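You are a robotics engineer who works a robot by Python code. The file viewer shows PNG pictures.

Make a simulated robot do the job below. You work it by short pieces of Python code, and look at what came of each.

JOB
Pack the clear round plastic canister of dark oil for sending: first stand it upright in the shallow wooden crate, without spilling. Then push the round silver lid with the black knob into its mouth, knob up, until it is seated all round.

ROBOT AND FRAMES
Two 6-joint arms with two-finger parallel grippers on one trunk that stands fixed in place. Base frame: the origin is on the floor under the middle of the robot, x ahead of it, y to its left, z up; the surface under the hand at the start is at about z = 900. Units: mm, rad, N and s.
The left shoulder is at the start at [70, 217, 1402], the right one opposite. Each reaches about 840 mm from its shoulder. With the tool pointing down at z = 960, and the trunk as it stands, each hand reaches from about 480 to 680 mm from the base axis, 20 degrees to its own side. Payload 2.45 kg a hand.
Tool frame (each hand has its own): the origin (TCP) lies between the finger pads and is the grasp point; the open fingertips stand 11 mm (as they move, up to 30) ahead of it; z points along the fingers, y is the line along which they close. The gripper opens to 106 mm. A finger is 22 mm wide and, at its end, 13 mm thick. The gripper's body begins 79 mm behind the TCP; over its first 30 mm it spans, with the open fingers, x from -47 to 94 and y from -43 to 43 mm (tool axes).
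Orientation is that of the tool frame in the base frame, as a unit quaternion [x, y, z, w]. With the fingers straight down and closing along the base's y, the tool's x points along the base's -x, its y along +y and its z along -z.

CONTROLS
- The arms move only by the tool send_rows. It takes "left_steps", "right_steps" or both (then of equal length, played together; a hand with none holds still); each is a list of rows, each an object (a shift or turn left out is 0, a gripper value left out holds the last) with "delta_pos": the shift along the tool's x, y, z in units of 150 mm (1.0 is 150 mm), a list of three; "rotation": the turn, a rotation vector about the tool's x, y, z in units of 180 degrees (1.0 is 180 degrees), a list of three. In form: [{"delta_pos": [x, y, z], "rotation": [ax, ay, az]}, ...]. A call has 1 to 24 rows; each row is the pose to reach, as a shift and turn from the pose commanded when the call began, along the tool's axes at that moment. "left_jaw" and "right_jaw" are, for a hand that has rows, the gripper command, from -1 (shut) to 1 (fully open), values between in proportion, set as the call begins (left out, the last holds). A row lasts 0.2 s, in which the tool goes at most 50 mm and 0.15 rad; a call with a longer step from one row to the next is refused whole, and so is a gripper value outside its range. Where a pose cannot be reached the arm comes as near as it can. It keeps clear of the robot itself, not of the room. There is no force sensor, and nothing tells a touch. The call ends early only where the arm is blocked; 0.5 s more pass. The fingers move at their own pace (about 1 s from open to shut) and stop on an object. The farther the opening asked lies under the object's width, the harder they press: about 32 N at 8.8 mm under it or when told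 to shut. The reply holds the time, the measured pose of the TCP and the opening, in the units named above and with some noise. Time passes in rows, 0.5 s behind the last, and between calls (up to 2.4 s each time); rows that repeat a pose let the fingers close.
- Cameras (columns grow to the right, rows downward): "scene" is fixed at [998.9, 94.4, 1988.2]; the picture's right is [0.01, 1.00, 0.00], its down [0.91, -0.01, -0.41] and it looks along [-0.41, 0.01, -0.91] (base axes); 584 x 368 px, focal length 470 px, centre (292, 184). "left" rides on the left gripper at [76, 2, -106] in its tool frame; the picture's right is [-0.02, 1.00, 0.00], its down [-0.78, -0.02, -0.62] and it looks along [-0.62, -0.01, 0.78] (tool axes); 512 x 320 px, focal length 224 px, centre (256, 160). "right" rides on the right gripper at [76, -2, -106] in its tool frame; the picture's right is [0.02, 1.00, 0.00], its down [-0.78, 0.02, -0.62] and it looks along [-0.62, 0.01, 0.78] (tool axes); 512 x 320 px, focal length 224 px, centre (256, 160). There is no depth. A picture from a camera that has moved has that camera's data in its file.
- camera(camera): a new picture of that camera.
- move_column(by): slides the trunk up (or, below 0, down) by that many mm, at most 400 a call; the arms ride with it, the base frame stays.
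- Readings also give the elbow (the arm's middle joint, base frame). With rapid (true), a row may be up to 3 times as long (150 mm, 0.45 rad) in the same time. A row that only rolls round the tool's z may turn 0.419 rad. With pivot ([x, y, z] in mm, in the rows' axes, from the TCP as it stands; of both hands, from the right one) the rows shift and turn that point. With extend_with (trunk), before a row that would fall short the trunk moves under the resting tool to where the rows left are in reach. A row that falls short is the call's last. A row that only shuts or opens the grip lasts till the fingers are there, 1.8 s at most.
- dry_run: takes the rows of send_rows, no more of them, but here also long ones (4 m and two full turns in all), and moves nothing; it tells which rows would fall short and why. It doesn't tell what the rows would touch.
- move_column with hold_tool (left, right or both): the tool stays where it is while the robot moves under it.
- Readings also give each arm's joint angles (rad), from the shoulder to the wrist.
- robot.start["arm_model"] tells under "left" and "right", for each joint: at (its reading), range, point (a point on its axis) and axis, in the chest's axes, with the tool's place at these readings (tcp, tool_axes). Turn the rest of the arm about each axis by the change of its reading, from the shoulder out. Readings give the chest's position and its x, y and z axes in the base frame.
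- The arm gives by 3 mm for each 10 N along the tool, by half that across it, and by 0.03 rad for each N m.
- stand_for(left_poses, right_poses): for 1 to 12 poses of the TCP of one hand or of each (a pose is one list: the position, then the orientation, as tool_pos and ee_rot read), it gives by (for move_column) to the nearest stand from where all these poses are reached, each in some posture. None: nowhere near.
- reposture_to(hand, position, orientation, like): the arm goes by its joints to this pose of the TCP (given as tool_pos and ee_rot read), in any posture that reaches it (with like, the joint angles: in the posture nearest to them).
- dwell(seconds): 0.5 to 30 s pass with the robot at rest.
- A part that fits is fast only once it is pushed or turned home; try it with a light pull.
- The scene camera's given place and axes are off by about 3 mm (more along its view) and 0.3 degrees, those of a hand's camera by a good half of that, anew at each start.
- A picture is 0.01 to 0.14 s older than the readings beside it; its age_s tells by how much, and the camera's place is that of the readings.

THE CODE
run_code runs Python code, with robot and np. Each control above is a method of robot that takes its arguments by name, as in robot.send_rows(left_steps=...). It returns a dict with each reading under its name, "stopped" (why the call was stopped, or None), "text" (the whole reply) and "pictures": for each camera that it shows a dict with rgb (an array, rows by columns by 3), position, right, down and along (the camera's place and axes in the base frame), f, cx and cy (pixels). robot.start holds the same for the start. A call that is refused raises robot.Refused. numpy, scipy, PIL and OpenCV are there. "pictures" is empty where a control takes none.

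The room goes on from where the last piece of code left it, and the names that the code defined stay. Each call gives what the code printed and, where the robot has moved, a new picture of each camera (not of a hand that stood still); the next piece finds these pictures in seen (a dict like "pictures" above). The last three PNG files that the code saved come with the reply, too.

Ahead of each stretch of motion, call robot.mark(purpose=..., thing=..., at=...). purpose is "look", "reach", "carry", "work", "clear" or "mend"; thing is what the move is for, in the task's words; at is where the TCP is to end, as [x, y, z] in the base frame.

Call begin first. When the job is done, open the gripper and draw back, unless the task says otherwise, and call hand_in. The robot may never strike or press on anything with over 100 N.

Request:
begin()

```text
The code runs in /workdir/runs/start0.
t: 0.0
left_tool_pos: [417.8, 447.9, 1235.8]
left_ee_rot: [0.0, 1.0, -0.002, -0.001]
left_grip_width: 106.0
left_joint angles: [0.068, 1.7, 0.0, 1.871, 1.714, -1.595, 0.297]
left_elbow: [92.4, 514.1, 1443.4]
right_tool_pos: [641.2, -215.6, 1026.5]
right_ee_rot: [0.001, 1.0, -0.001, -0.002]
right_grip_width: 106.0
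right_joint angles: [0.857, 0.0, 0.0, 0.852, 0.0, -1.707, 0.0]
right_elbow: [315.2, -221.3, 1228.6]
trunk travel left (down, up): [-875.0, 65.0]
chest position: [5.5, 1.0, 1401.5]
chest axes: [[1.0, 0.0, -0.0031], [0.0, 1.0, -0.0012], [0.0031, 0.0012, 1.0]]
at 0 s; pictures: scene, right, left
```

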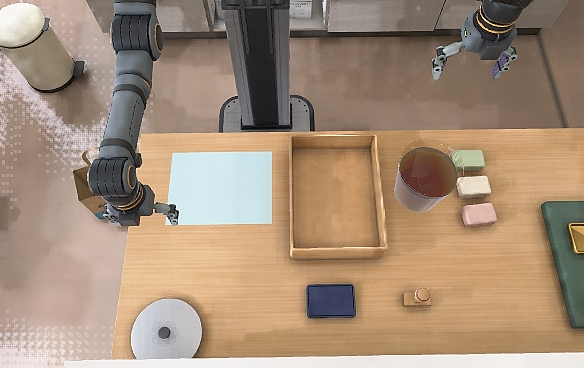

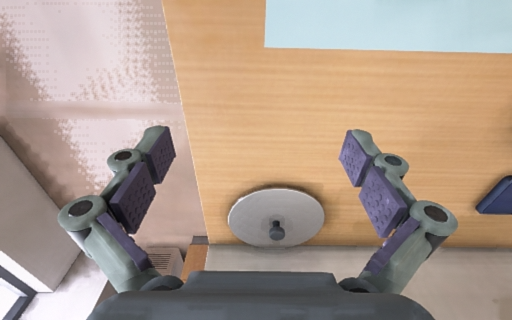

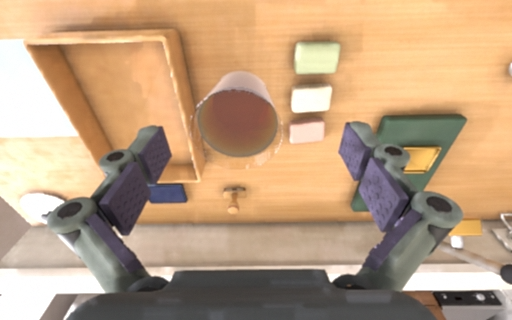

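```python
from PIL import Image
import json
S=robot.start
print({k:v for k,v in S.items() if k not in('pictures','text')})
for k,p in S['pictures'].items():
    print(k,{a:b for a,b in p.items() if a!='rgb'})
def crop(p,box,s,name):
    im=Image.fromarray(np.asarray(p['rgb']).astype(np.uint8)).crop(box)
    im=im.resize((im.width*s,im.height*s),Image.LANCZOS); im.save(name)
P0=S['pictures']
crop(P0['scene'],(270,110,520,330),5,'a.png')
crop(P0['left'],(150,30,350,230),5,'b.png')
crop(P0['right'],(200,160,350,270),7,'c.png')
```

```text
{'stopped': None, 't': 0.0, 'left_tool_pos': [417.8, 447.9, 1235.8], 'left_ee_rot': [0.0, 1.0, -0.002, -0.001], 'left_grip_width': 106.0, 'left_joint angles': [0.068, 1.7, 0.0, 1.871, 1.714, -1.595, 0.297], 'left_elbow': [92.4, 514.1, 1443.4], 'right_tool_pos': [641.2, -215.6, 1026.5], 'right_ee_rot': [0.001, 1.0, -0.001, -0.002], 'right_grip_width': 106.0, 'right_joint angles': [0.857, 0.0, 0.0, 0.852, 0.0, -1.707, 0.0], 'right_elbow': [315.2, -221.3, 1228.6], 'trunk travel left (down, up)': [-875.0, 65.0], 'chest position': [5.5, 1.0, 1401.5], 'chest axes': [[1.0, 0.0, -0.0031], [0.0, 1.0, -0.0012], [0.0031, 0.0012, 1.0]], 'arm_model': {'left': {'at': [0.06789, 1.69995, 0.0, 1.87029, 1.71322, -1.59593, 0.29706], 'range': [[-1.15192, 2.96706], [-0.40143, 2.56563], [0.0, 0.0], [0.03491, 2.51327], [-2.86234, 2.86234], [-2.00713, 0.95993], [-3.00197, 3.00197]], 'point': [[65.6, 146.0, 0.8], [65.6, 215.0, 0.9], [64.8, 303.5, 12.5], [92.4, 510.1, 41.6], [199.4, 507.9, 48.9], [409.0, 443.7, 55.4], [409.3, 443.8, 0.4]], 'axis': [[0.0, -1.0, -0.0012], [0.9975, -0.0001, 0.0709], [0.0, 0.0, 0.0], [0.0703, 0.13, -0.989], [-0.9558, 0.2926, -0.0295], [-0.2927, -0.9562, -0.0029], [-0.0051, -0.0015, 1.0]], 'slides': [False, False, False, False, False,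 False, False], 'tcp': [410.1, 444.1, -161.6], 'tool_axes': [[-1.0, 0.0, -0.0051], [0.0, 1.0, 0.0015], [0.0051, 0.0015, -1.0]]}, 'right': {'at': [0.85731, 0.00035, 0.0, 0.8512, 0.00052, -1.70658, -0.00035], 'range': [[-1.15192, 2.96706], [-0.40143, 2.56563], [0.0, 0.0], [0.03491, 2.51327], [-2.86234, 2.86234], [-2.00713, 0.95993], [-3.00197, 3.00197]], 'point': [[65.6, -149.4, 0.5], [65.6, -218.4, 0.4], [133.3, -218.3, -57.8], [310.5, -218.3, -171.3], [416.8, -218.3, -186.1], [633.9, -218.4, -155.3], [634.2, -218.3, -210.3]], 'axis': [[0.0, -1.0, -0.0012], [-0.6521, 0.0009, -0.7581], [0.0, 0.0, 0.0], [-0.0003, -1.0, -0.0009], [0.9901, -0.0004, 0.1404], [-0.0003, -1.0, -0.0014], [0.0051, 0.0014, -1.0]], 'slides': [False, False, False, False, False, False, False], 'tcp': [635.0, -218.1, -372.3], 'tool_axes': [[-1.0, 0.0, -0.0051], [0.0, 1.0, 0.0014], [0.0051, 0.0014, -1.0]]}}}
scene {'position': array([ 998.9,   94.4, 1988.2]), 'right': array([0.0133, 0.9999, 0.    ]), 'down': array([ 0.9107, -0.0121, -0.4129]), 'along': array([-0.4129,  0.0055, -0.9108]), 'f': 469.7, 'cx': 292.0, 'cy': 184.0, 'age_s': 0.027}
right {'position': array([ 564.5, -217.5, 1130.9]), 'right': array([-2.060e-02,  9.998e-01,  5.000e-04]), 'down': array([0.7856, 0.0159, 0.6185]), 'along': array([ 0.6183,  0.0131, -0.7858]), 'f': 223.7, 'cx': 256.0, 'cy': 160.0, 'age_s': 0.029}
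left {'position': array([ 340.3,  449.3, 1342.6]), 'right': array([ 2.210e-02,  9.998e-01, -3.000e-04]), 'down': array([ 0.7838, -0.0171,  0.6209]), 'along': array([ 0.6207, -0.014 , -0.7839]), 'f': 223.7, 'cx': 256.0, 'cy': 160.0, 'age_s': 0.031}
at 0 s; pictures: a.png, b.png, c.png
```

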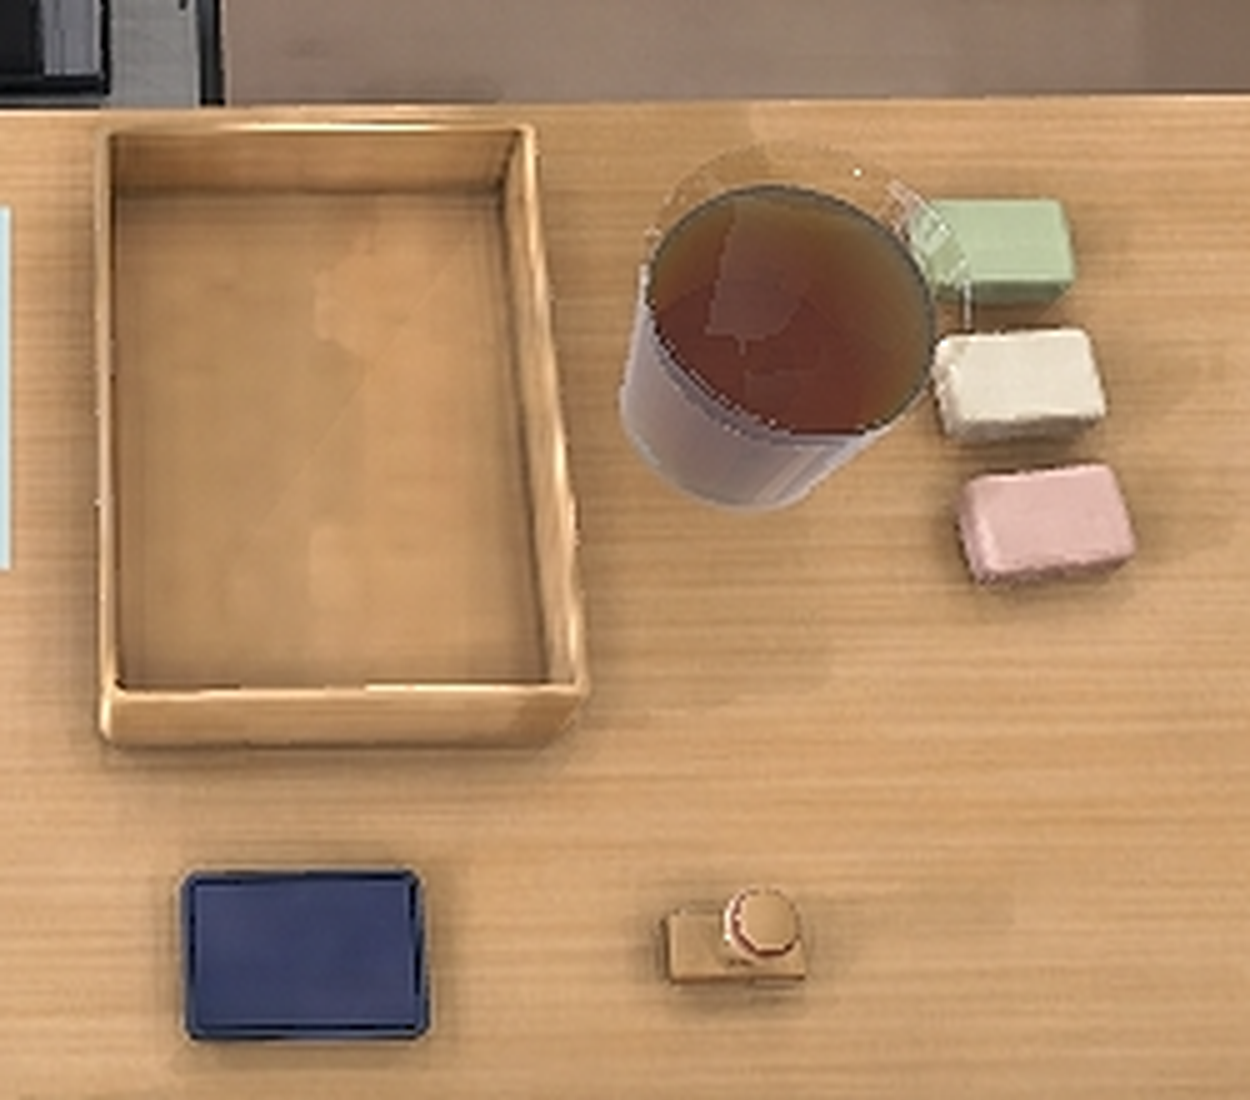

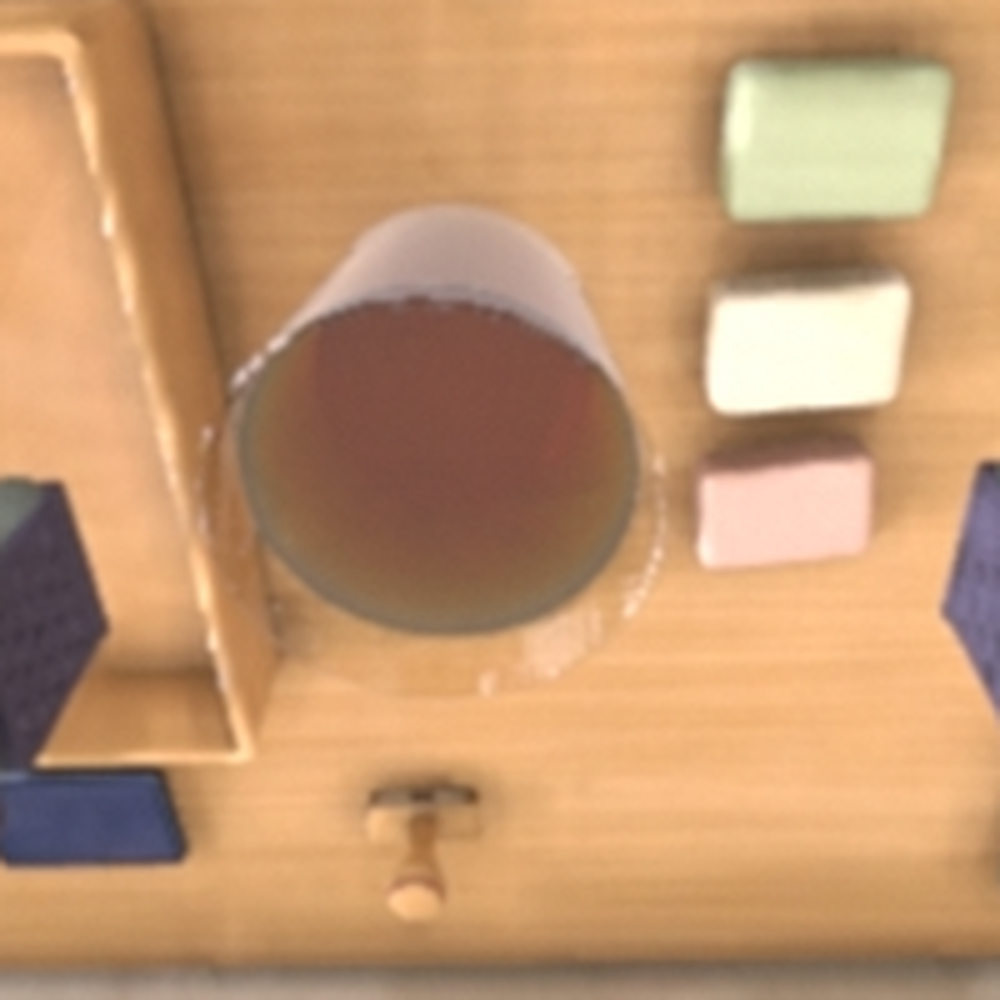

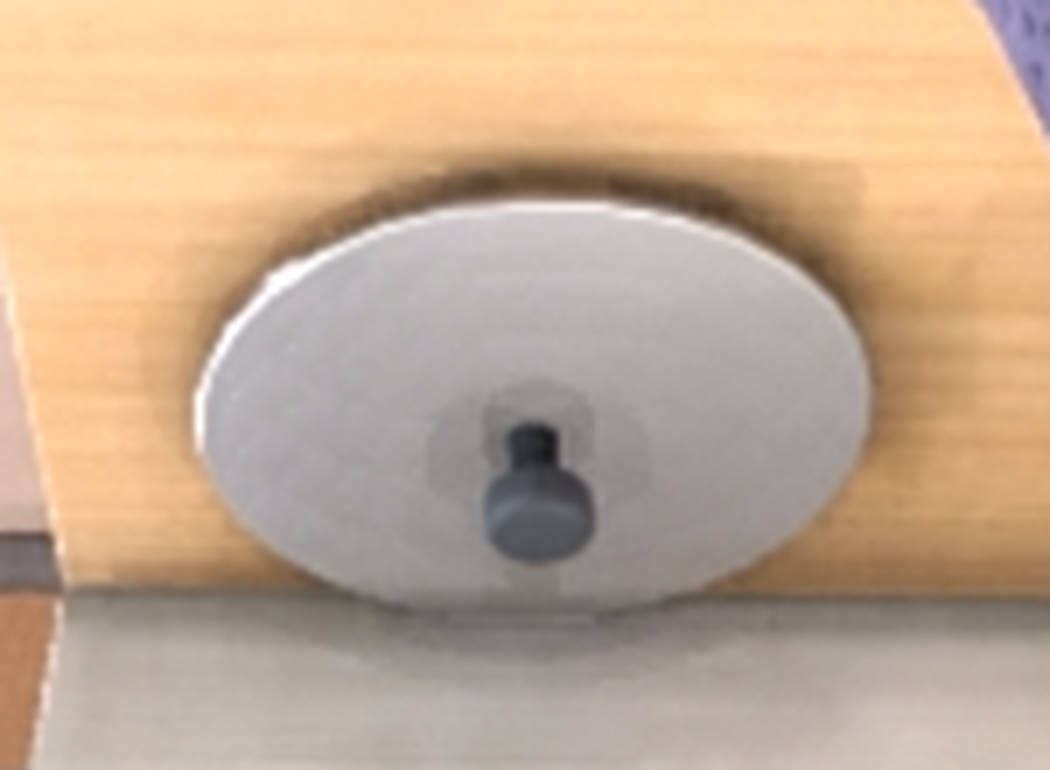

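```python
from scipy.spatial.transform import Rotation as Rot
from scipy.optimize import least_squares
def ray(p,u,v):
    d=np.array(p['along'])+np.array(p['right'])*(u-p['cx'])/p['f']+np.array(p['down'])*(v-p['cy'])/p['f']
    return np.array(p['position'],float),d/np.linalg.norm(d)
def onz(p,u,v,z):
    o,d=ray(p,u,v); return o+d*(z-o[2])/d[2]
def proj(p,X):
    X=np.atleast_2d(X)-np.array(p['position'])
    z=X@np.array(p['along'])
    return np.stack([p['cx']+p['f']*(X@np.array(p['right']))/z,p['cy']+p['f']*(X@np.array(p['down']))/z],1)
def tri(obs):
    A=np.zeros((3,3));b=np.zeros(3)
    for p,u,v in obs:
        o,d=ray(p,u,v);M=np.eye(3)-np.outer(d,d);A+=M;b+=M@o
    X=np.linalg.solve(A,b)
    return X.round(1),[(proj(p,X)[0]-[u,v]).round(1) for p,u,v in obs]
sc,L,Rr=P0['scene'],P0['left'],P0['right']
a=lambda x,y:(sc,270+x/5,110+y/5)
b=lambda x,y:(L,150+x/5,30+y/5)
c=lambda x,y:(Rr,200+x/7,160+y/7)
print('crate far-left top',tri([a(580,688),b(245,755)]))
print('crate near-left top',tri([a(528,127),b(68,42)]))
print('stamp',tri([a(765,920),b(415,900)]))
print('knob',tri([(sc,164,332),c(540,528)]))
print('paper corner',tri([(sc,167,225.5),(Rr,265,46)]))
def fitcirc(obs,x0,fixz=None):
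    def res(q):
        z=q[3] if fixz is None else fixz
        t=np.linspace(0,2*np.pi,1440)
        C=np.stack([q[0]+q[2]*np.cos(t),q[1]+q[2]*np.sin(t),np.full_like(t,z)],1)
        out=[]
        for p,u,v in obs:
            X=onz(p,u,v,z); 
            r=np.hypot(X[0]-q[0],X[1]-q[1]); 
            Y=np.array([q[0]+(X[0]-q[0])*q[2]/r,q[1]+(X[1]-q[1])*q[2]/r,z])
            out.append(np.sign(r-q[2])*np.linalg.norm(proj(p,Y)[0]-[u,v]))
        return out
    r=least_squares(res,x0); return r.x.round(1),np.round(r.fun,1)
print('oil',fitcirc([a(780,184),a(646,290),a(935,320),a(690,213),a(880,220),a(900,408),b(238,450),b(640,470),b(450,636),b(300,578),b(590,578)],[560,370,55,1050]))
print('rim',fitcirc([a(790,143),a(970,300),a(660,205),a(895,185),a(760,432),a(830,441),a(690,390),a(643,280),b(200,500),b(662,510),b(485,690),b(635,600),b(420,298),b(530,318),b(320,315),b(235,385)],[560,370,60,1080]))
print('bottom',fitcirc([a(622,410),a(740,512),a(660,480),a(790,503),b(450,205),b(380,228),b(530,228)],[560,370,50,900]))
print('lid',fitcirc([c(195,420),c(873,400),c(545,198),c(300,262),c(780,255),c(300,562),c(760,545),(sc,131,338),(sc,202,328),(sc,168,298),(sc,143,308),(sc,192,307)],[850,-200,70,915]))
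```

```text
crate far-left top (array([696. , 309.7, 967.8]), [array([-0., -0.]), array([-0.,  0.])])
crate near-left top (array([403.5, 310.6, 966.4]), [array([-0.5, -0.4]), array([1.1, 0.7])])
stamp (array([800.6, 379.4, 968.4]), [array([-0., -0.]), array([-0.,  0.])])
knob (array([ 867.4, -179.4,  932.8]), [array([ 0.4, -0.1]), array([-0.5,  0.1])])
paper corner (array([ 611.1, -207.7,  894.6]), [array([-0., -0.]), array([ 0., -0.])])
oil (array([ 529.2,  414.9,   66.7, 1010.2]), array([-0.1, -0.3,  0.1, -0.7,  0.3, -0.1,  0.6,  0.3,  0.1, -0. , -0.5]))
rim (array([ 530.7,  414.1,   73.9, 1034.4]), array([ 0.9,  0.7,  0.1, -0.3,  0.5,  0.2,  0.3, -1. ,  0.3, -0.5, -0.4,
       -0.2, -0.4,  0.2,  0.2, -0.3]))
bottom (array([529.6, 415.9,  56. , 896.4]), array([-0.1, -0. , -0. ,  0.1,  0.2,  0. , -0.1]))
lid (array([ 866. , -179.9,   77. ,  908.4]), array([-0.3,  1. , -0.3, -0.3,  0.2, -0.4, -0.6,  0.7,  0.1, -0.5,  1.3,
       -0.9]))
at 0 s; pictures: none, as the robot has not moved
```

```python
def avg(cam,n=8):
    ps=[robot.camera(camera=cam)['pictures'][cam] for i in range(n)]
    p=dict(ps[-1]); p['rgb']=np.mean([q['rgb'].astype(float) for q in ps],0)
    for k in('position','right','down','along'): p[k]=np.mean([q[k] for q in ps],0)
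    return p
A0={k:avg(k,6) for k in('scene','left','right')}
crop(A0['scene'],(0,0,584,368),3,'a.png')
crop(A0['left'],(0,0,512,320),3,'b.png')
crop(A0['right'],(0,0,512,320),3,'c.png')
r=robot.camera(camera='scene'); print(r['text'])
```

```text
taken
at 0 s; pictures: a.png, b.png, c.png
```

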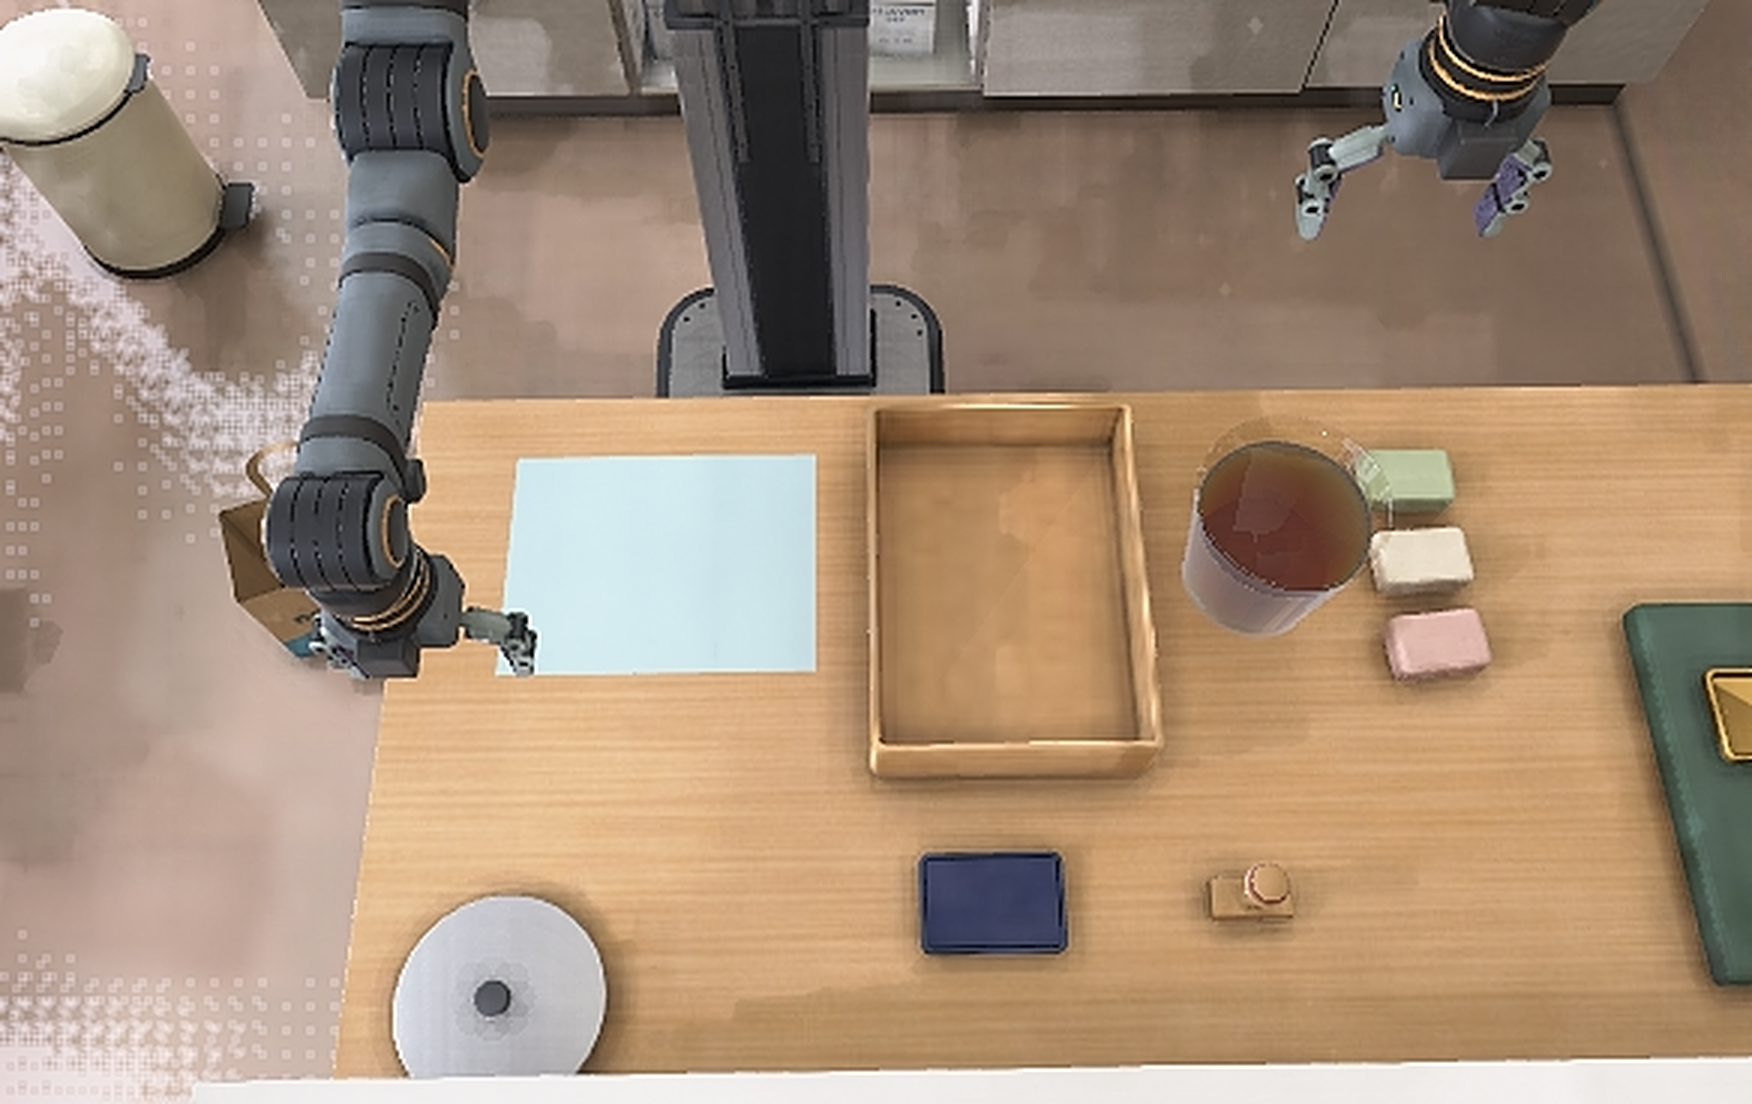

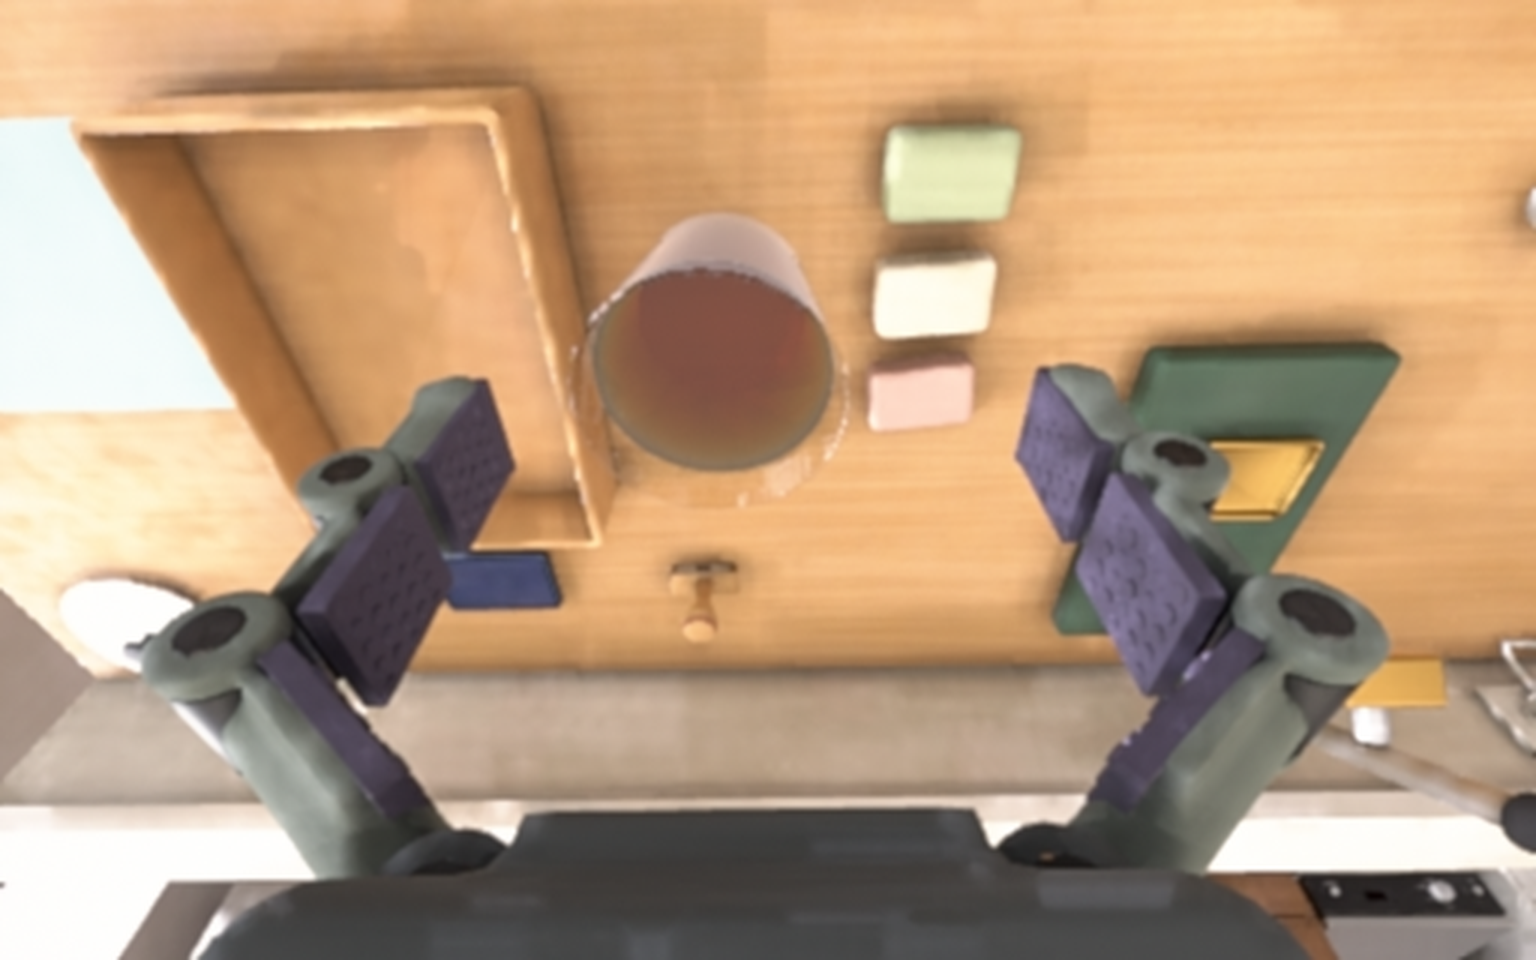

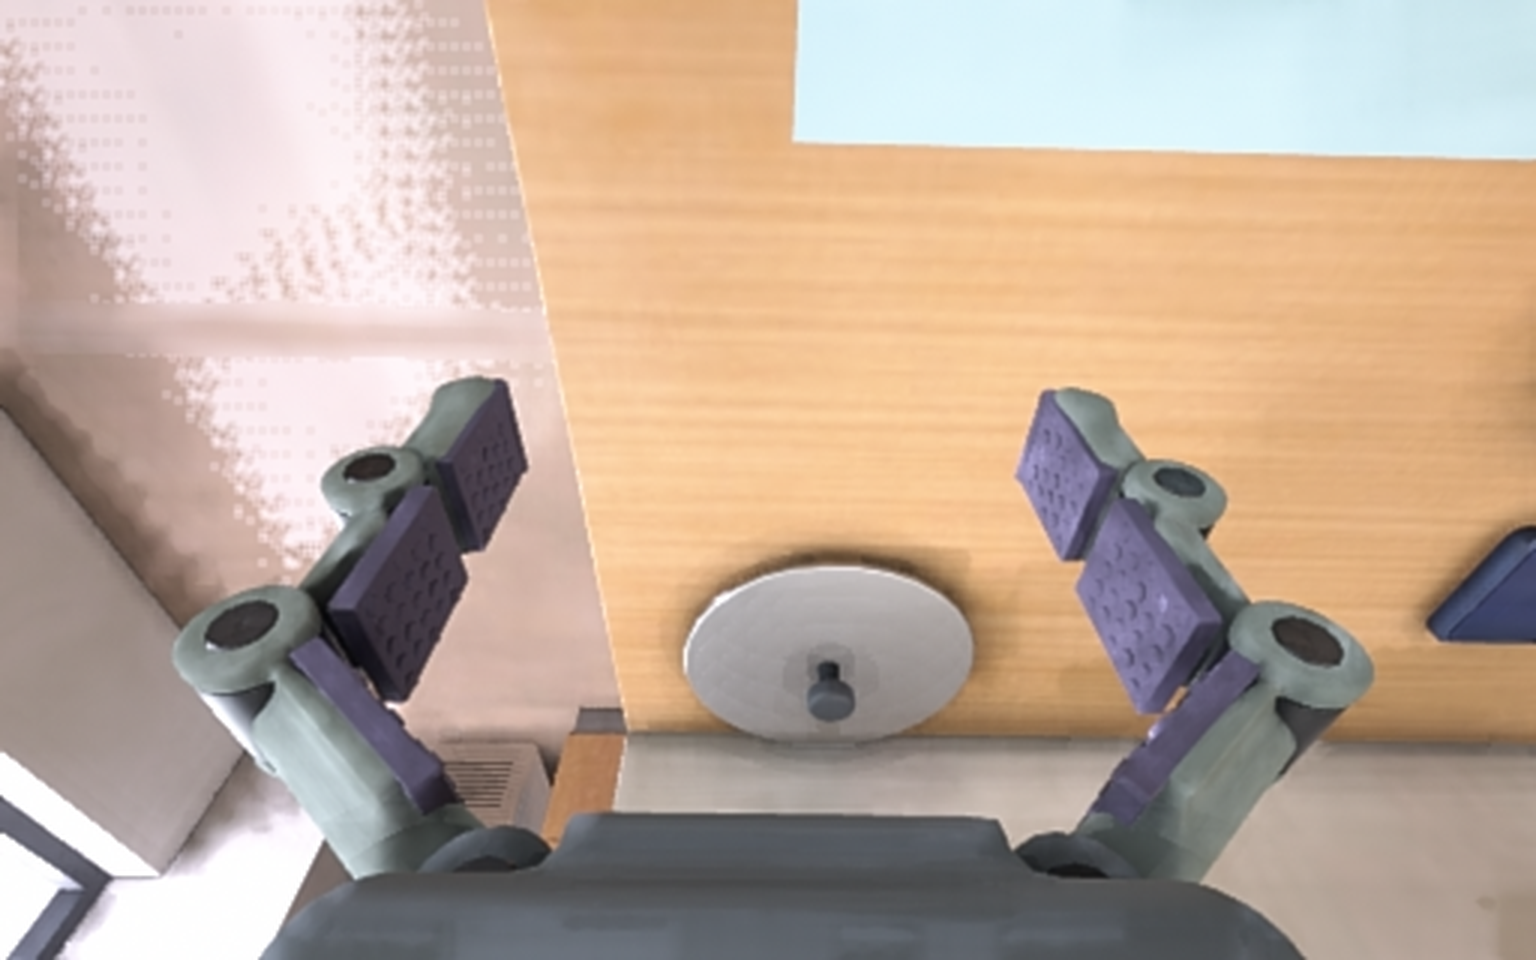

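```python
print('wall base',onz(Rr,230,245.3,896),onz(Rr,400,247,896),onz(L,250,222.7,896))
for x in (950,960,970):
    o,d=ray(L,250,265.3); X=o+d*(x-o[0])/d[0]; o,d=ray(sc,292,356); Y=o+d*(x-o[0])/d[0]; print(x,X.round(),Y.round())
print('table front',onz(sc,200,133,896),onz(sc,450,129,896))
for n,(x,y) in dict(nr=(105,130),nl=(528,127),fr=(108,692),fl=(580,688)).items(): print(n,onz(*a(x,y),967).round(1))
print('inner floor corners',onz(*a(120,195),904).round(1),onz(*a(500,190),904).round(1),tri([a(120,195),(L,62,45)]))
print('soaps',[onz(sc,u/3,v/3,925).round() for u,v in((1410,475),(1422,555),(1440,638),(1372,540))])
# finger pad corners in tool frame
def toolR(q): return Rot.from_quat(q).as_matrix()
AM=S['arm_model']
CH=np.array(S['chest axes']).T
print(CH)
def fk(h,q,chest=None,full=False):
    m=AM[h]; R=np.eye(3); t=np.zeros(3); pts=[]
    for i in range(7):
        ax=np.array(m['axis'][i]); p=np.array(m['point'][i])
        pts.append(R@p+t)
        if np.linalg.norm(ax)<.5: continue
        Ri=Rot.from_rotvec(ax/np.linalg.norm(ax)*(q[i]-m['at'][i])).as_matrix()
        t=t+R@(p-Ri@p); R=R@Ri
    c=np.array(S['chest position']) if chest is None else np.array(chest)
    P=c+CH@(R@np.array(m['tcp'])+t); RR=CH@R@np.array(m['tool_axes']).T
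    if full: return P,RR,[c+CH@p for p in pts]
    return P,RR
for h in('left','right'): print(fk(h,S[h+'_joint angles']),S[h+'_tool_pos'])
```

```text
wall base [ 957.52154954 -258.94415792  896.        ] [957.01083739  68.23896148 896.        ] [955.27924042 415.90057172 896.        ]
950 [ 950.  419. 1040.] [ 950.   95. 1334.]
960 [ 960.  419. 1035.] [ 960.   95. 1468.]
970 [ 970.  418. 1030.] [ 970.   95. 1602.]
table front [ 350.12787478 -144.02174741  896.        ] [346.62593253 529.11159508 896.        ]
nr [404.   99.8 967. ]
nl [405.1 311.7 967. ]
fr [694.8  97.6 967. ]
fl [695.8 309.9 967. ]
inner floor corners [406.7 107.5 904. ] [406.3 307.1 904. ] (array([415.5, 109.1, 915.6]), [array([0.7, 0.8]), array([-2. , -1.1])])
soaps [array([451., 555., 925.]), array([526., 553., 925.]), array([599., 554., 925.]), array([511., 513., 925.])]
[[ 1.      0.      0.0031]
 [ 0.      1.      0.0012]
 [-0.0031 -0.0012  1.    ]]
(array([ 415.19431704,  444.48150558, 1238.11315606]), array([[-1.00001392e+00,  7.85266947e-04,  2.67912897e-03],
       [ 7.72239120e-04,  1.00000135e+00, -6.22070140e-04],
       [-2.67961030e-03, -6.19973246e-04, -1.00001587e+00]])) [417.8, 447.9, 1235.8]
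(array([ 639.30019214, -217.42237235, 1027.57597373]), array([[-1.00001566e+00,  1.61103739e-04,  2.06992524e-03],
       [ 1.50068122e-04,  1.00000168e+00, -8.56107256e-05],
       [-2.06993785e-03, -8.52844385e-05, -1.00001736e+00]])) [641.2, -215.6, 1026.5]
at 0 s; pictures: none, as the robot has not moved
```

```python
for v in(265.3,272,293):
    o,d=ray(L,250,v); print(v,[(o+d*(x-o[0])/d[0]).round() for x in(930,957,1100)])
def ori(az,tilt,camtop,roll=0):
    # az: heading of the fingers (deg from +x), tilt: deg below horizontal
    az,t=np.radians(az),np.radians(tilt)
    z=np.array([np.cos(az)*np.cos(t),np.sin(az)*np.cos(t),-np.sin(t)]); y=np.array([-np.sin(az),np.cos(az),0.])
    if camtop:y=-y
    R=np.stack([np.cross(y,z),y,z],1)
    return R@Rot.from_rotvec([0,0,np.radians(roll)]).as_matrix()
IDX=[0,1,3,4,5,6]
def ik(h,P,R,cz,q0):
    rg=np.array(AM[h]['range'])[IDX]; chest=[5.5,1,cz]
    def f(x):
        q=np.zeros(7);q[IDX]=x; p,r=fk(h,q,chest)
        return np.r_[p-P,200*Rot.from_matrix(r@R.T).as_rotvec()]
    x0=np.clip(np.array(q0)[IDX],rg[:,0]+1e-3,rg[:,1]-1e-3)
    s=least_squares(f,x0,bounds=(rg[:,0],rg[:,1]),max_nfev=40)
    q=np.zeros(7);q[IDX]=s.x
    return q,np.linalg.norm(s.fun)
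def iks(h,P,R,cz,n=14):
    rg=np.array(AM[h]['range']); out=[]; rs=np.random.RandomState(0)
    for i in range(n):
        q0=S[h+'_joint angles'] if i==0 else rs.uniform(rg[:,0],rg[:,1])
        q,e=ik(h,P,R,cz,q0)
        if e<1 and not any(np.abs(q-o).max()<.05 for o in out): out.append(q)
    return out
def show(h,P,R,cz):
    for q in iks(h,np.array(P,float),R,cz):
        pts=fk(h,q,[5.5,1,cz],True)[2]; print('    ',q.round(2),'elbow',pts[3].round(),'wrist',pts[5].round())
import time;t0=time.time()
C0=np.array([530,415,0.])
for cz in(1250,):
  for h,az,t,ct in(('right',80,35,0),('right',80,35,1),('left',260,60,0),('left',260,60,1),('left',270,50,0),('right',90,30,0)):
    R=ori(az,t,ct); P=C0+[0,0,1020]-60*np.array([np.cos(np.radians(az)),np.sin(np.radians(az)),0])
    print(cz,h,az,t,ct); show(h,P,R,cz)
print(time.time()-t0)
```

```text
265.3 [array([ 930.,  420., 1049.]), array([ 957.,  419., 1036.]), array([1100.,  412.,  965.])]
272 [array([ 930.,  421., 1067.]), array([ 957.,  419., 1054.]), array([1100.,  412.,  988.])]
293 [array([ 930.,  422., 1117.]), array([ 957.,  420., 1107.]), array([1100.,  414., 1053.])]
1250 right 80 35 0
1250 right 80 35 1
1250 left 260 60 0
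1250 left 260 60 1
1250 left 270 50 0
1250 right 90 30 0
10.47091007232666
at 0 s; pictures: none, as the robot has not moved
```

```python
def pose(P,R): return list(map(float,P))+list(map(float,Rot.from_matrix(R).as_quat()))
for az,t in((80,35),(90,0),(70,10)):
    R=ori(az,t,0); P=C0+[0,0,1020]-75*np.array([np.cos(np.radians(az)),np.sin(np.radians(az)),0])
    try: print(robot.stand_for(right_poses=[pose(P,R)]))
    except Exception as e: print(e)
# pad corners in the tool frame
def totool(p,rd,h):
    R=toolR(rd[h+'_ee_rot']);T=np.array(rd[h+'_tool_pos'])
    q=dict(p); q['position']=R.T@(p['position']-T)
    for k in('right','down','along'): q[k]=R.T@p[k]
    return q
Rt=totool(A0['right'],S,'right'); Lt=totool(A0['left'],S,'left')
print({k:np.round(Lt[k],3) for k in('position','right','down','along')})
def ony(p,u,v,y):
    o,d=ray(p,u,v); return (o+d*(y-o[1])/d[1]).round(1)
for n,(u,v) in dict(tipA=(505,381),tipB=(527,468),baseA=(448,466),baseB=(483,549),midA=(435,490),midB=(467,578),midC=(350,612),midD=(402,700)).items(): print(n,ony(Rt,u/3,v/3,-53))
for n,(u,v) in dict(tipA=(1043,392),tipB=(1017,475),baseA=(1103,478),baseB=(1065,559),midA=(1113,503),midB=(1077,588),midC=(1200,627),midD=(1142,712)).items(): print(n,ony(Rt,u/3,v/3,53))
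def crop2(p,box,s,name,gain=1):
    im=np.asarray(p['rgb'],float)[box[1]:box[3],box[0]:box[2]]
    im=np.clip((im-im.mean((0,1)))*gain+im.mean((0,1)),0,255)
    im=Image.fromarray(im.astype(np.uint8)); im.resize((im.width*s,im.height*s),Image.BICUBIC).save(name)
crop2(A0['scene'],(385,130,475,220),12,'a.png',1.6)
crop2(A0['left'],(180,60,295,180),9,'b.png',1.8)
```

```text
{'stopped': None, 'text': 'by: None', 'by': None, 'pictures': {}}
{'stopped': None, 'text': 'by: None', 'by': None, 'pictures': {}}
{'stopped': None, 'text': 'by: None', 'by': None, 'pictures': {}}
{'position': array([  77.713,    0.973, -106.65 ]), 'right': array([-0.022,  1.   , -0.004]), 'down': array([-0.783, -0.02 , -0.622]), 'along': array([-0.622, -0.011,  0.783])}
tipA [  8.1 -53.   13.4]
tipB [-13.8 -53.   13.4]
baseA [  9.4 -53.  -16.4]
baseB [-11.6 -53.  -14.3]
midA [  9.  -53.  -22.1]
midB [-10.9 -53.  -22.3]
midC [ 10.7 -53.  -48.4]
midD [ -9.1 -53.  -47.9]
tipA [10.6 53.   8.6]
tipB [-9.7 53.   8.4]
baseA [ 11.9  53.  -20. ]
baseB [ -7.4  53.  -19. ]
midA [ 10.8  53.  -24.8]
midB [ -7.9  53.  -25.4]
midC [ 12.2  53.  -50.3]
midD [ -6.9  53.  -49.9]
at 0 s; pictures: scene, a.png, b.png
```

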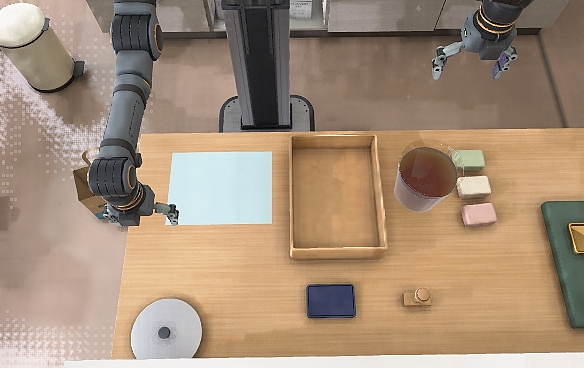

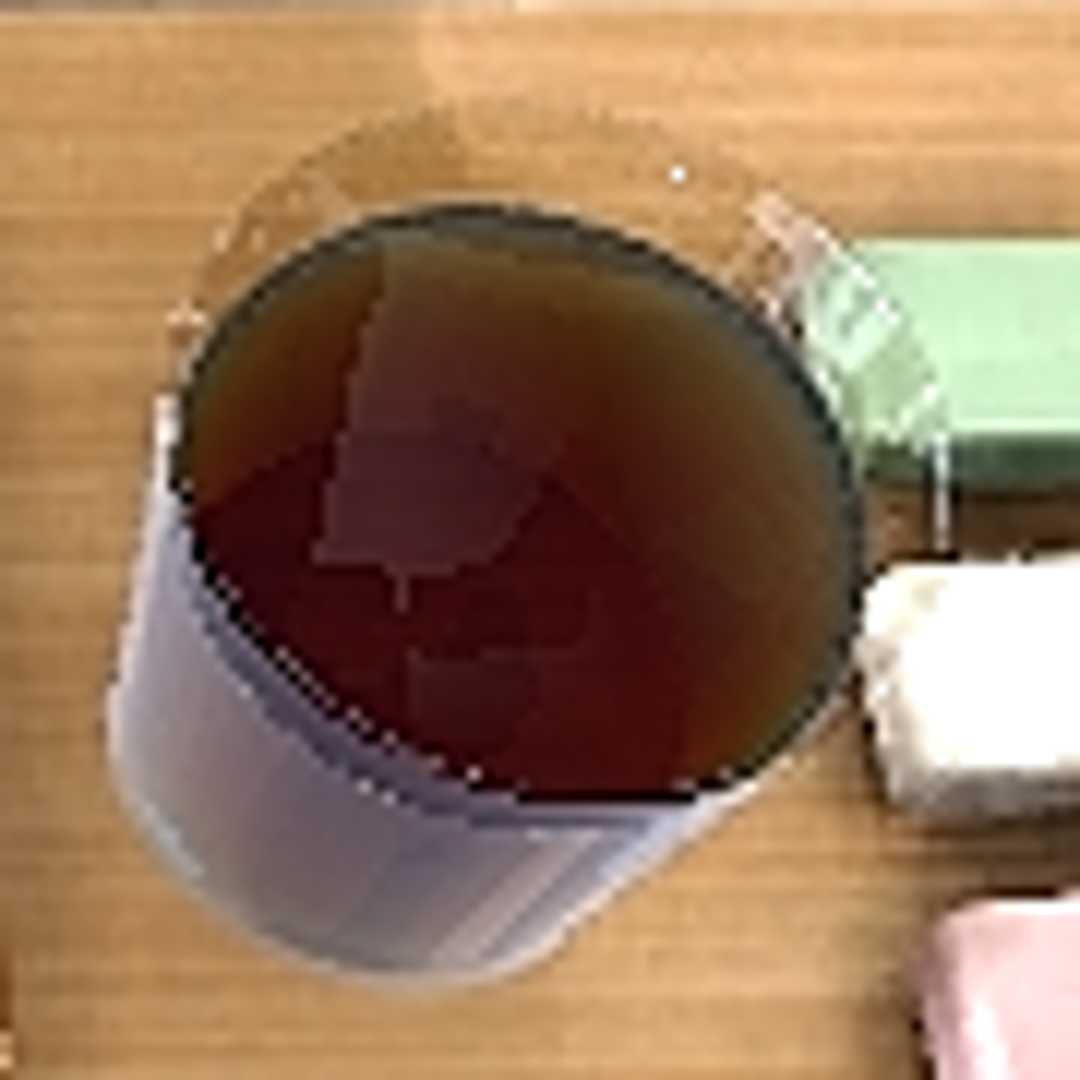

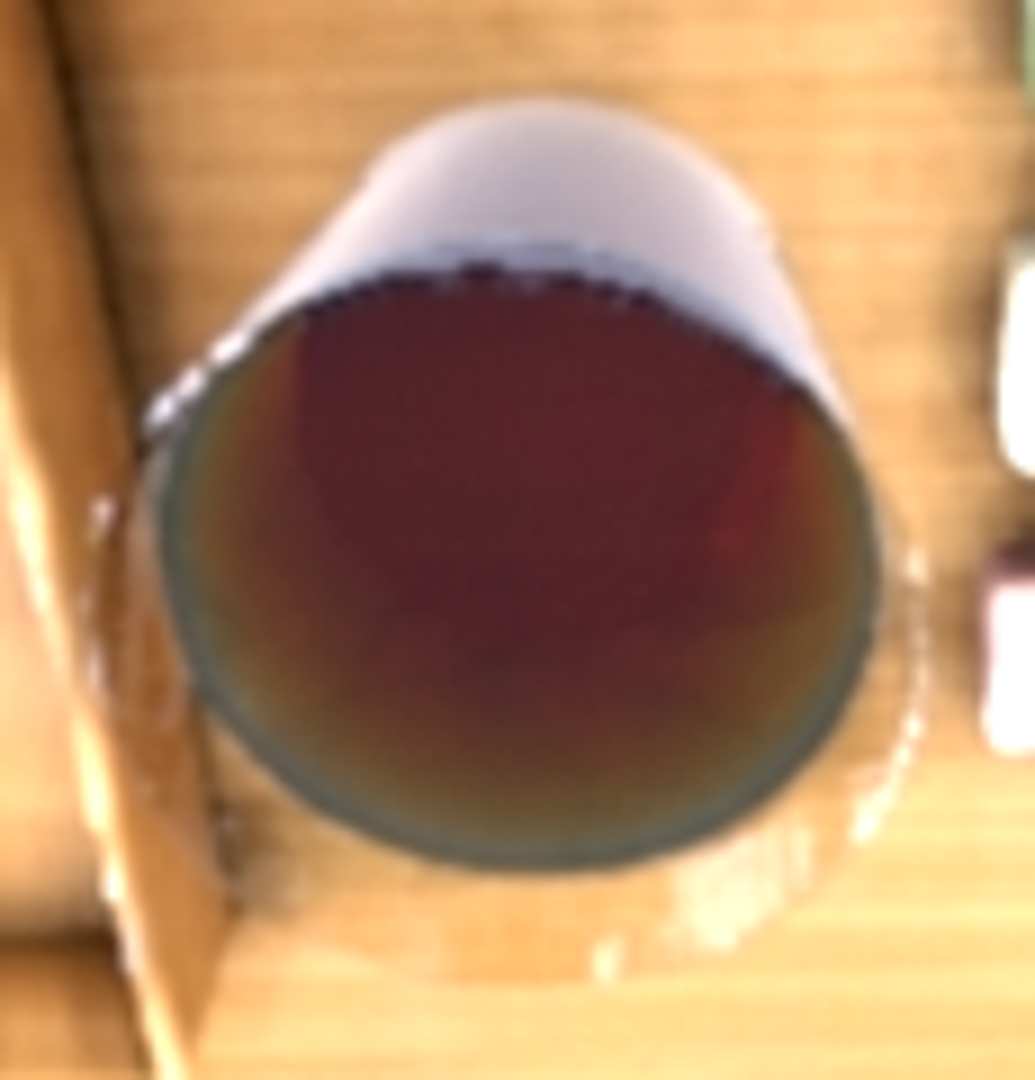

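```python
def rod(ax,t):
    ax=ax/np.linalg.norm(ax);K=np.array([[0,-ax[2],ax[1]],[ax[2],0,-ax[0]],[-ax[1],ax[0],0]])
    return np.eye(3)+np.sin(t)*K+(1-np.cos(t))*K@K
def sub1(w,u,v):
    u=u-w*(w@u);v=v-w*(w@v); return np.arctan2(w@np.cross(u,v),u@v)
def sub4(w,u,h,d):
    # h . R(w,t) u = d
    A=h@(u-w*(w@u));B=h@np.cross(w,u);Cc=d-(h@w)*(w@u);n=np.hypot(A,B)
    if abs(Cc)>n: return []
    p=np.arctan2(B,A);e=np.arccos(Cc/n); return [p+e,p-e]
wrap=lambda x:(x+np.pi)%(2*np.pi)-np.pi
KM={}
for h in AM:
    m=AM[h]; ax=[np.array(x)/max(np.linalg.norm(x),1e-9) for x in m['axis']]; pt=[np.array(x) for x in m['point']]
    W=pt[6]+ax[6]*((pt[5]-pt[6])@ax[6]); R0=Rot.from_matrix(np.array(m['tool_axes']).T).as_matrix()
    KM[h]=dict(ax=ax,pt=pt,W=W,R0=R0,wt=R0.T@(W-np.array(m['tcp'])),at=np.array(m['at']),rg=np.array(m['range']))
def aik(h,P,R,cz,lim=True):
    k=KM[h];ax=k['ax'];Sh=k['pt'][1];E=k['pt'][3];at=k['at']
    Pc=CH.T@(np.array(P,float)-[5.5,1,cz]);Rc=CH.T@R; w=Pc+Rc@k['wt']-Sh; out=[]
    u=k['W']-E; e=E-Sh
    for t4 in sub4(ax[3],u,e,(w@w-u@u-e@e)/2):
        R4=rod(ax[3],t4); w4=e+R4@u
        for t2 in sub4(ax[1],w4,ax[0],ax[0]@w):
            R2=rod(ax[1],t2); t1=sub1(ax[0],R2@w4,w); Ra=rod(ax[0],t1)@R2@R4
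            Rw=Ra.T@Rc@k['R0'].T
            for t6 in sub4(ax[5],ax[6],ax[4],ax[4]@Rw@ax[6]):
                R6=rod(ax[5],t6); t5=sub1(ax[4],R6@ax[6],Rw@ax[6]); t7=sub1(ax[6],ax[5],(rod(ax[4],t5)@R6).T@Rw@ax[5])
                q=wrap(np.array([t1,t2,0,t4,t5,t6,t7])+at)
                mg=np.minimum(q-k['rg'][:,0],k['rg'][:,1]-q)[IDX].min()
                if mg>0 or not lim: out.append((q,mg))
    return out
print(aik('right',S['right_tool_pos'],toolR(S['right_ee_rot']),1401.5),KM['right']['wt'])
def hd(az): return np.array([np.cos(np.radians(az)),np.sin(np.radians(az)),0])
K0=np.array([867,-180,928.])
for ct in(0,1):
  for t in(20,30,35,40,45):
    best=[]
    for az in range(-30,31,10):
      for cz in range(950,1300,25):
        R=ori(az,t,ct)
        for q,mg in aik('right',K0-15*R[:,2],R,cz): best.append((round(mg,2),az,cz,q.round(2).tolist()))
    best.sort(reverse=True); print('LID',ct,t,best[:2])
    for x in(490,550,610):
      best=[]
      for az in range(40,121,10):
        for cz in range(1100,1467,30):
          R=ori(az,t,ct)
          for q,mg in aik('right',np.array([x,180,1075])-15*R[:,2],R,cz): best.append((round(mg,2),az,cz,q.round(2).tolist()))
      best.sort(reverse=True); print('   CAN',x,best[:1])
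```

```text
[(array([ 0.87471161, -0.00414945,  0.        ,  0.81748265, -0.00459443,
       -1.69627603,  0.00446873]), np.float64(0.3108539669263206))] [-2.61995636e-02  2.67998802e-02 -2.17002995e+02]
LID 0 20 [(np.float64(0.52), 30, 1050, [1.21, 0.12, 0.0, 0.55, 0.9, -0.82, -0.91]), (np.float64(0.52), 30, 1025, [1.24, 0.12, 0.0, 0.57, 0.86, -0.86, -0.86])]
   CAN 490 [(np.float64(0.07), 110, 1460, [0.7, -0.34, 0.0, 0.57, 0.96, -1.54, -1.84])]
   CAN 550 [(np.float64(0.09), 100, 1430, [0.79, -0.31, 0.0, 0.54, 1.02, -1.4, -1.74])]
   CAN 610 [(np.float64(0.1), 90, 1400, [0.92, -0.3, 0.0, 0.42, 1.09, -1.24, -1.68])]
LID 0 30 [(np.float64(0.46), 20, 1100, [1.17, 0.05, 0.0, 0.59, 0.5, -0.81, -0.55]), (np.float64(0.46), 20, 1075, [1.2, 0.05, 0.0, 0.62, 0.48, -0.86, -0.52])]
   CAN 490 [(np.float64(0.01), 120, 1430, [0.84, -0.39, 0.0, 0.53, 0.77, -1.65, -1.8])]
   CAN 550 [(np.float64(0.06), 110, 1400, [1.15, -0.34, 0.0, 0.1, 0.92, -1.42, -1.83])]
   CAN 610 [(np.float64(0.08), 90, 1430, [0.98, -0.33, 0.0, 0.32, 0.91, -1.18, -1.63])]
LID 0 35 [(np.float64(0.41), 20, 1050, [1.36, 0.05, 0.0, 0.44, 0.41, -0.92, -0.49]), (np.float64(0.4), 20, 1075, [1.32, 0.05, 0.0, 0.44, 0.43, -0.88, -0.51])]
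   CAN 490 [(np.float64(0.0), 120, 1460, [0.87, -0.4, 0.0, 0.44, 0.68, -1.57, -1.84])]
   CAN 550 [(np.float64(0.03), 110, 1400, [0.97, -0.37, 0.0, 0.47, 0.75, -1.53, -1.66])]
   CAN 610 [(np.float64(0.05), 100, 1100, [1.52, -0.36, 0.0, 0.42, 0.93, -1.65, -1.16])]
LID 0 40 [(np.float64(0.34), 0, 1100, [1.33, -0.06, 0.0, 0.39, -0.07, -0.85, 0.08]), (np.float64(0.34), 0, 1075, [1.36, -0.06, 0.0, 0.41, -0.07, -0.9, 0.07])]
   CAN 490 []
   CAN 550 [(np.float64(0.02), 110, 1430, [1.16, -0.38, 0.0, 0.08, 0.75, -1.34, -1.77])]
   CAN 610 [(np.float64(0.04), 100, 1340, [1.3, -0.37, 0.0, 0.12, 0.79, -1.34, -1.55])]
LID 0 45 []
   CAN 490 []
   CAN 550 []
   CAN 610 [(np.float64(0.01), 100, 1340, [1.31, -0.39, 0.0, 0.14, 0.69, -1.35, -1.49])]
LID 1 20 [(np.float64(0.52), 30, 1050, [1.21, 0.12, 0.0, 0.55, 0.9, -0.82, 2.23]), (np.float64(0.52), 30, 1025, [1.24, 0.12, 0.0, 0.57, 0.86, -0.86, 2.29])]
   CAN 490 [(np.float64(0.07), 110, 1460, [0.7, -0.34, 0.0, 0.57, 0.96, -1.54, 1.31])]
   CAN 550 [(np.float64(0.09), 100, 1430, [0.79, -0.31, 0.0, 0.53, 1.02, -1.4, 1.4])]
   CAN 610 [(np.float64(0.1), 90, 1400, [0.92, -0.3, 0.0, 0.41, 1.09, -1.24, 1.46])]
LID 1 30 [(np.float64(0.45), 20, 1125, [1.16, 0.05, 0.0, 0.54, 0.53, -0.75, 2.55]), (np.float64(0.43), 20, 1150, [1.16, 0.05, 0.0, 0.46, 0.58, -0.69, 2.49])]
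   CAN 490 [(np.float64(0.01), 120, 1430, [0.84, -0.39, 0.0, 0.53, 0.77, -1.65, 1.34])]
   CAN 550 [(np.float64(0.06), 110, 1400, [1.15, -0.34, 0.0, 0.11, 0.92, -1.42, 1.32])]
   CAN 610 [(np.float64(0.08), 90, 1430, [0.98, -0.33, 0.0, 0.32, 0.91, -1.18, 1.51])]
LID 1 35 [(np.float64(0.37), 20, 1100, [1.29, 0.05, 0.0, 0.41, 0.45, -0.83, 2.6]), (np.float64(0.37), 20, 1075, [1.32, 0.05, 0.0, 0.44, 0.43, -0.88, 2.63])]
   CAN 490 [(np.float64(0.0), 120, 1460, [0.87, -0.4, 0.0, 0.44, 0.68, -1.57, 1.3])]
   CAN 550 [(np.float64(0.03), 110, 1400, [0.97, -0.37, 0.0, 0.46, 0.75, -1.53, 1.48])]
   CAN 610 [(np.float64(0.05), 100, 1100, [1.52, -0.36, 0.0, 0.42, 0.93, -1.65, 1.98])]
LID 1 40 [(np.float64(0.11), 10, 1125, [1.42, -0.01, 0.0, 0.15, 0.19, -0.71, 2.89]), (np.float64(0.1), 10, 1125, [1.37, -0.01, 0.0, 0.23, 0.18, -0.75, 2.9])]
   CAN 490 []
   CAN 550 [(np.float64(0.02), 110, 1430, [1.16, -0.38, 0.0, 0.09, 0.75, -1.35, 1.37])]
   CAN 610 [(np.float64(0.04), 100, 1340, [1.3, -0.37, 0.0, 0.13, 0.78, -1.34, 1.6])]
LID 1 45 []
   CAN 490 []
   CAN 550 []
   CAN 610 [(np.float64(0.01), 100, 1340, [1.31, -0.39, 0.0, 0.15, 0.69, -1.36, 1.66])]
at 0 s; pictures: none, as the robot has not moved
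```

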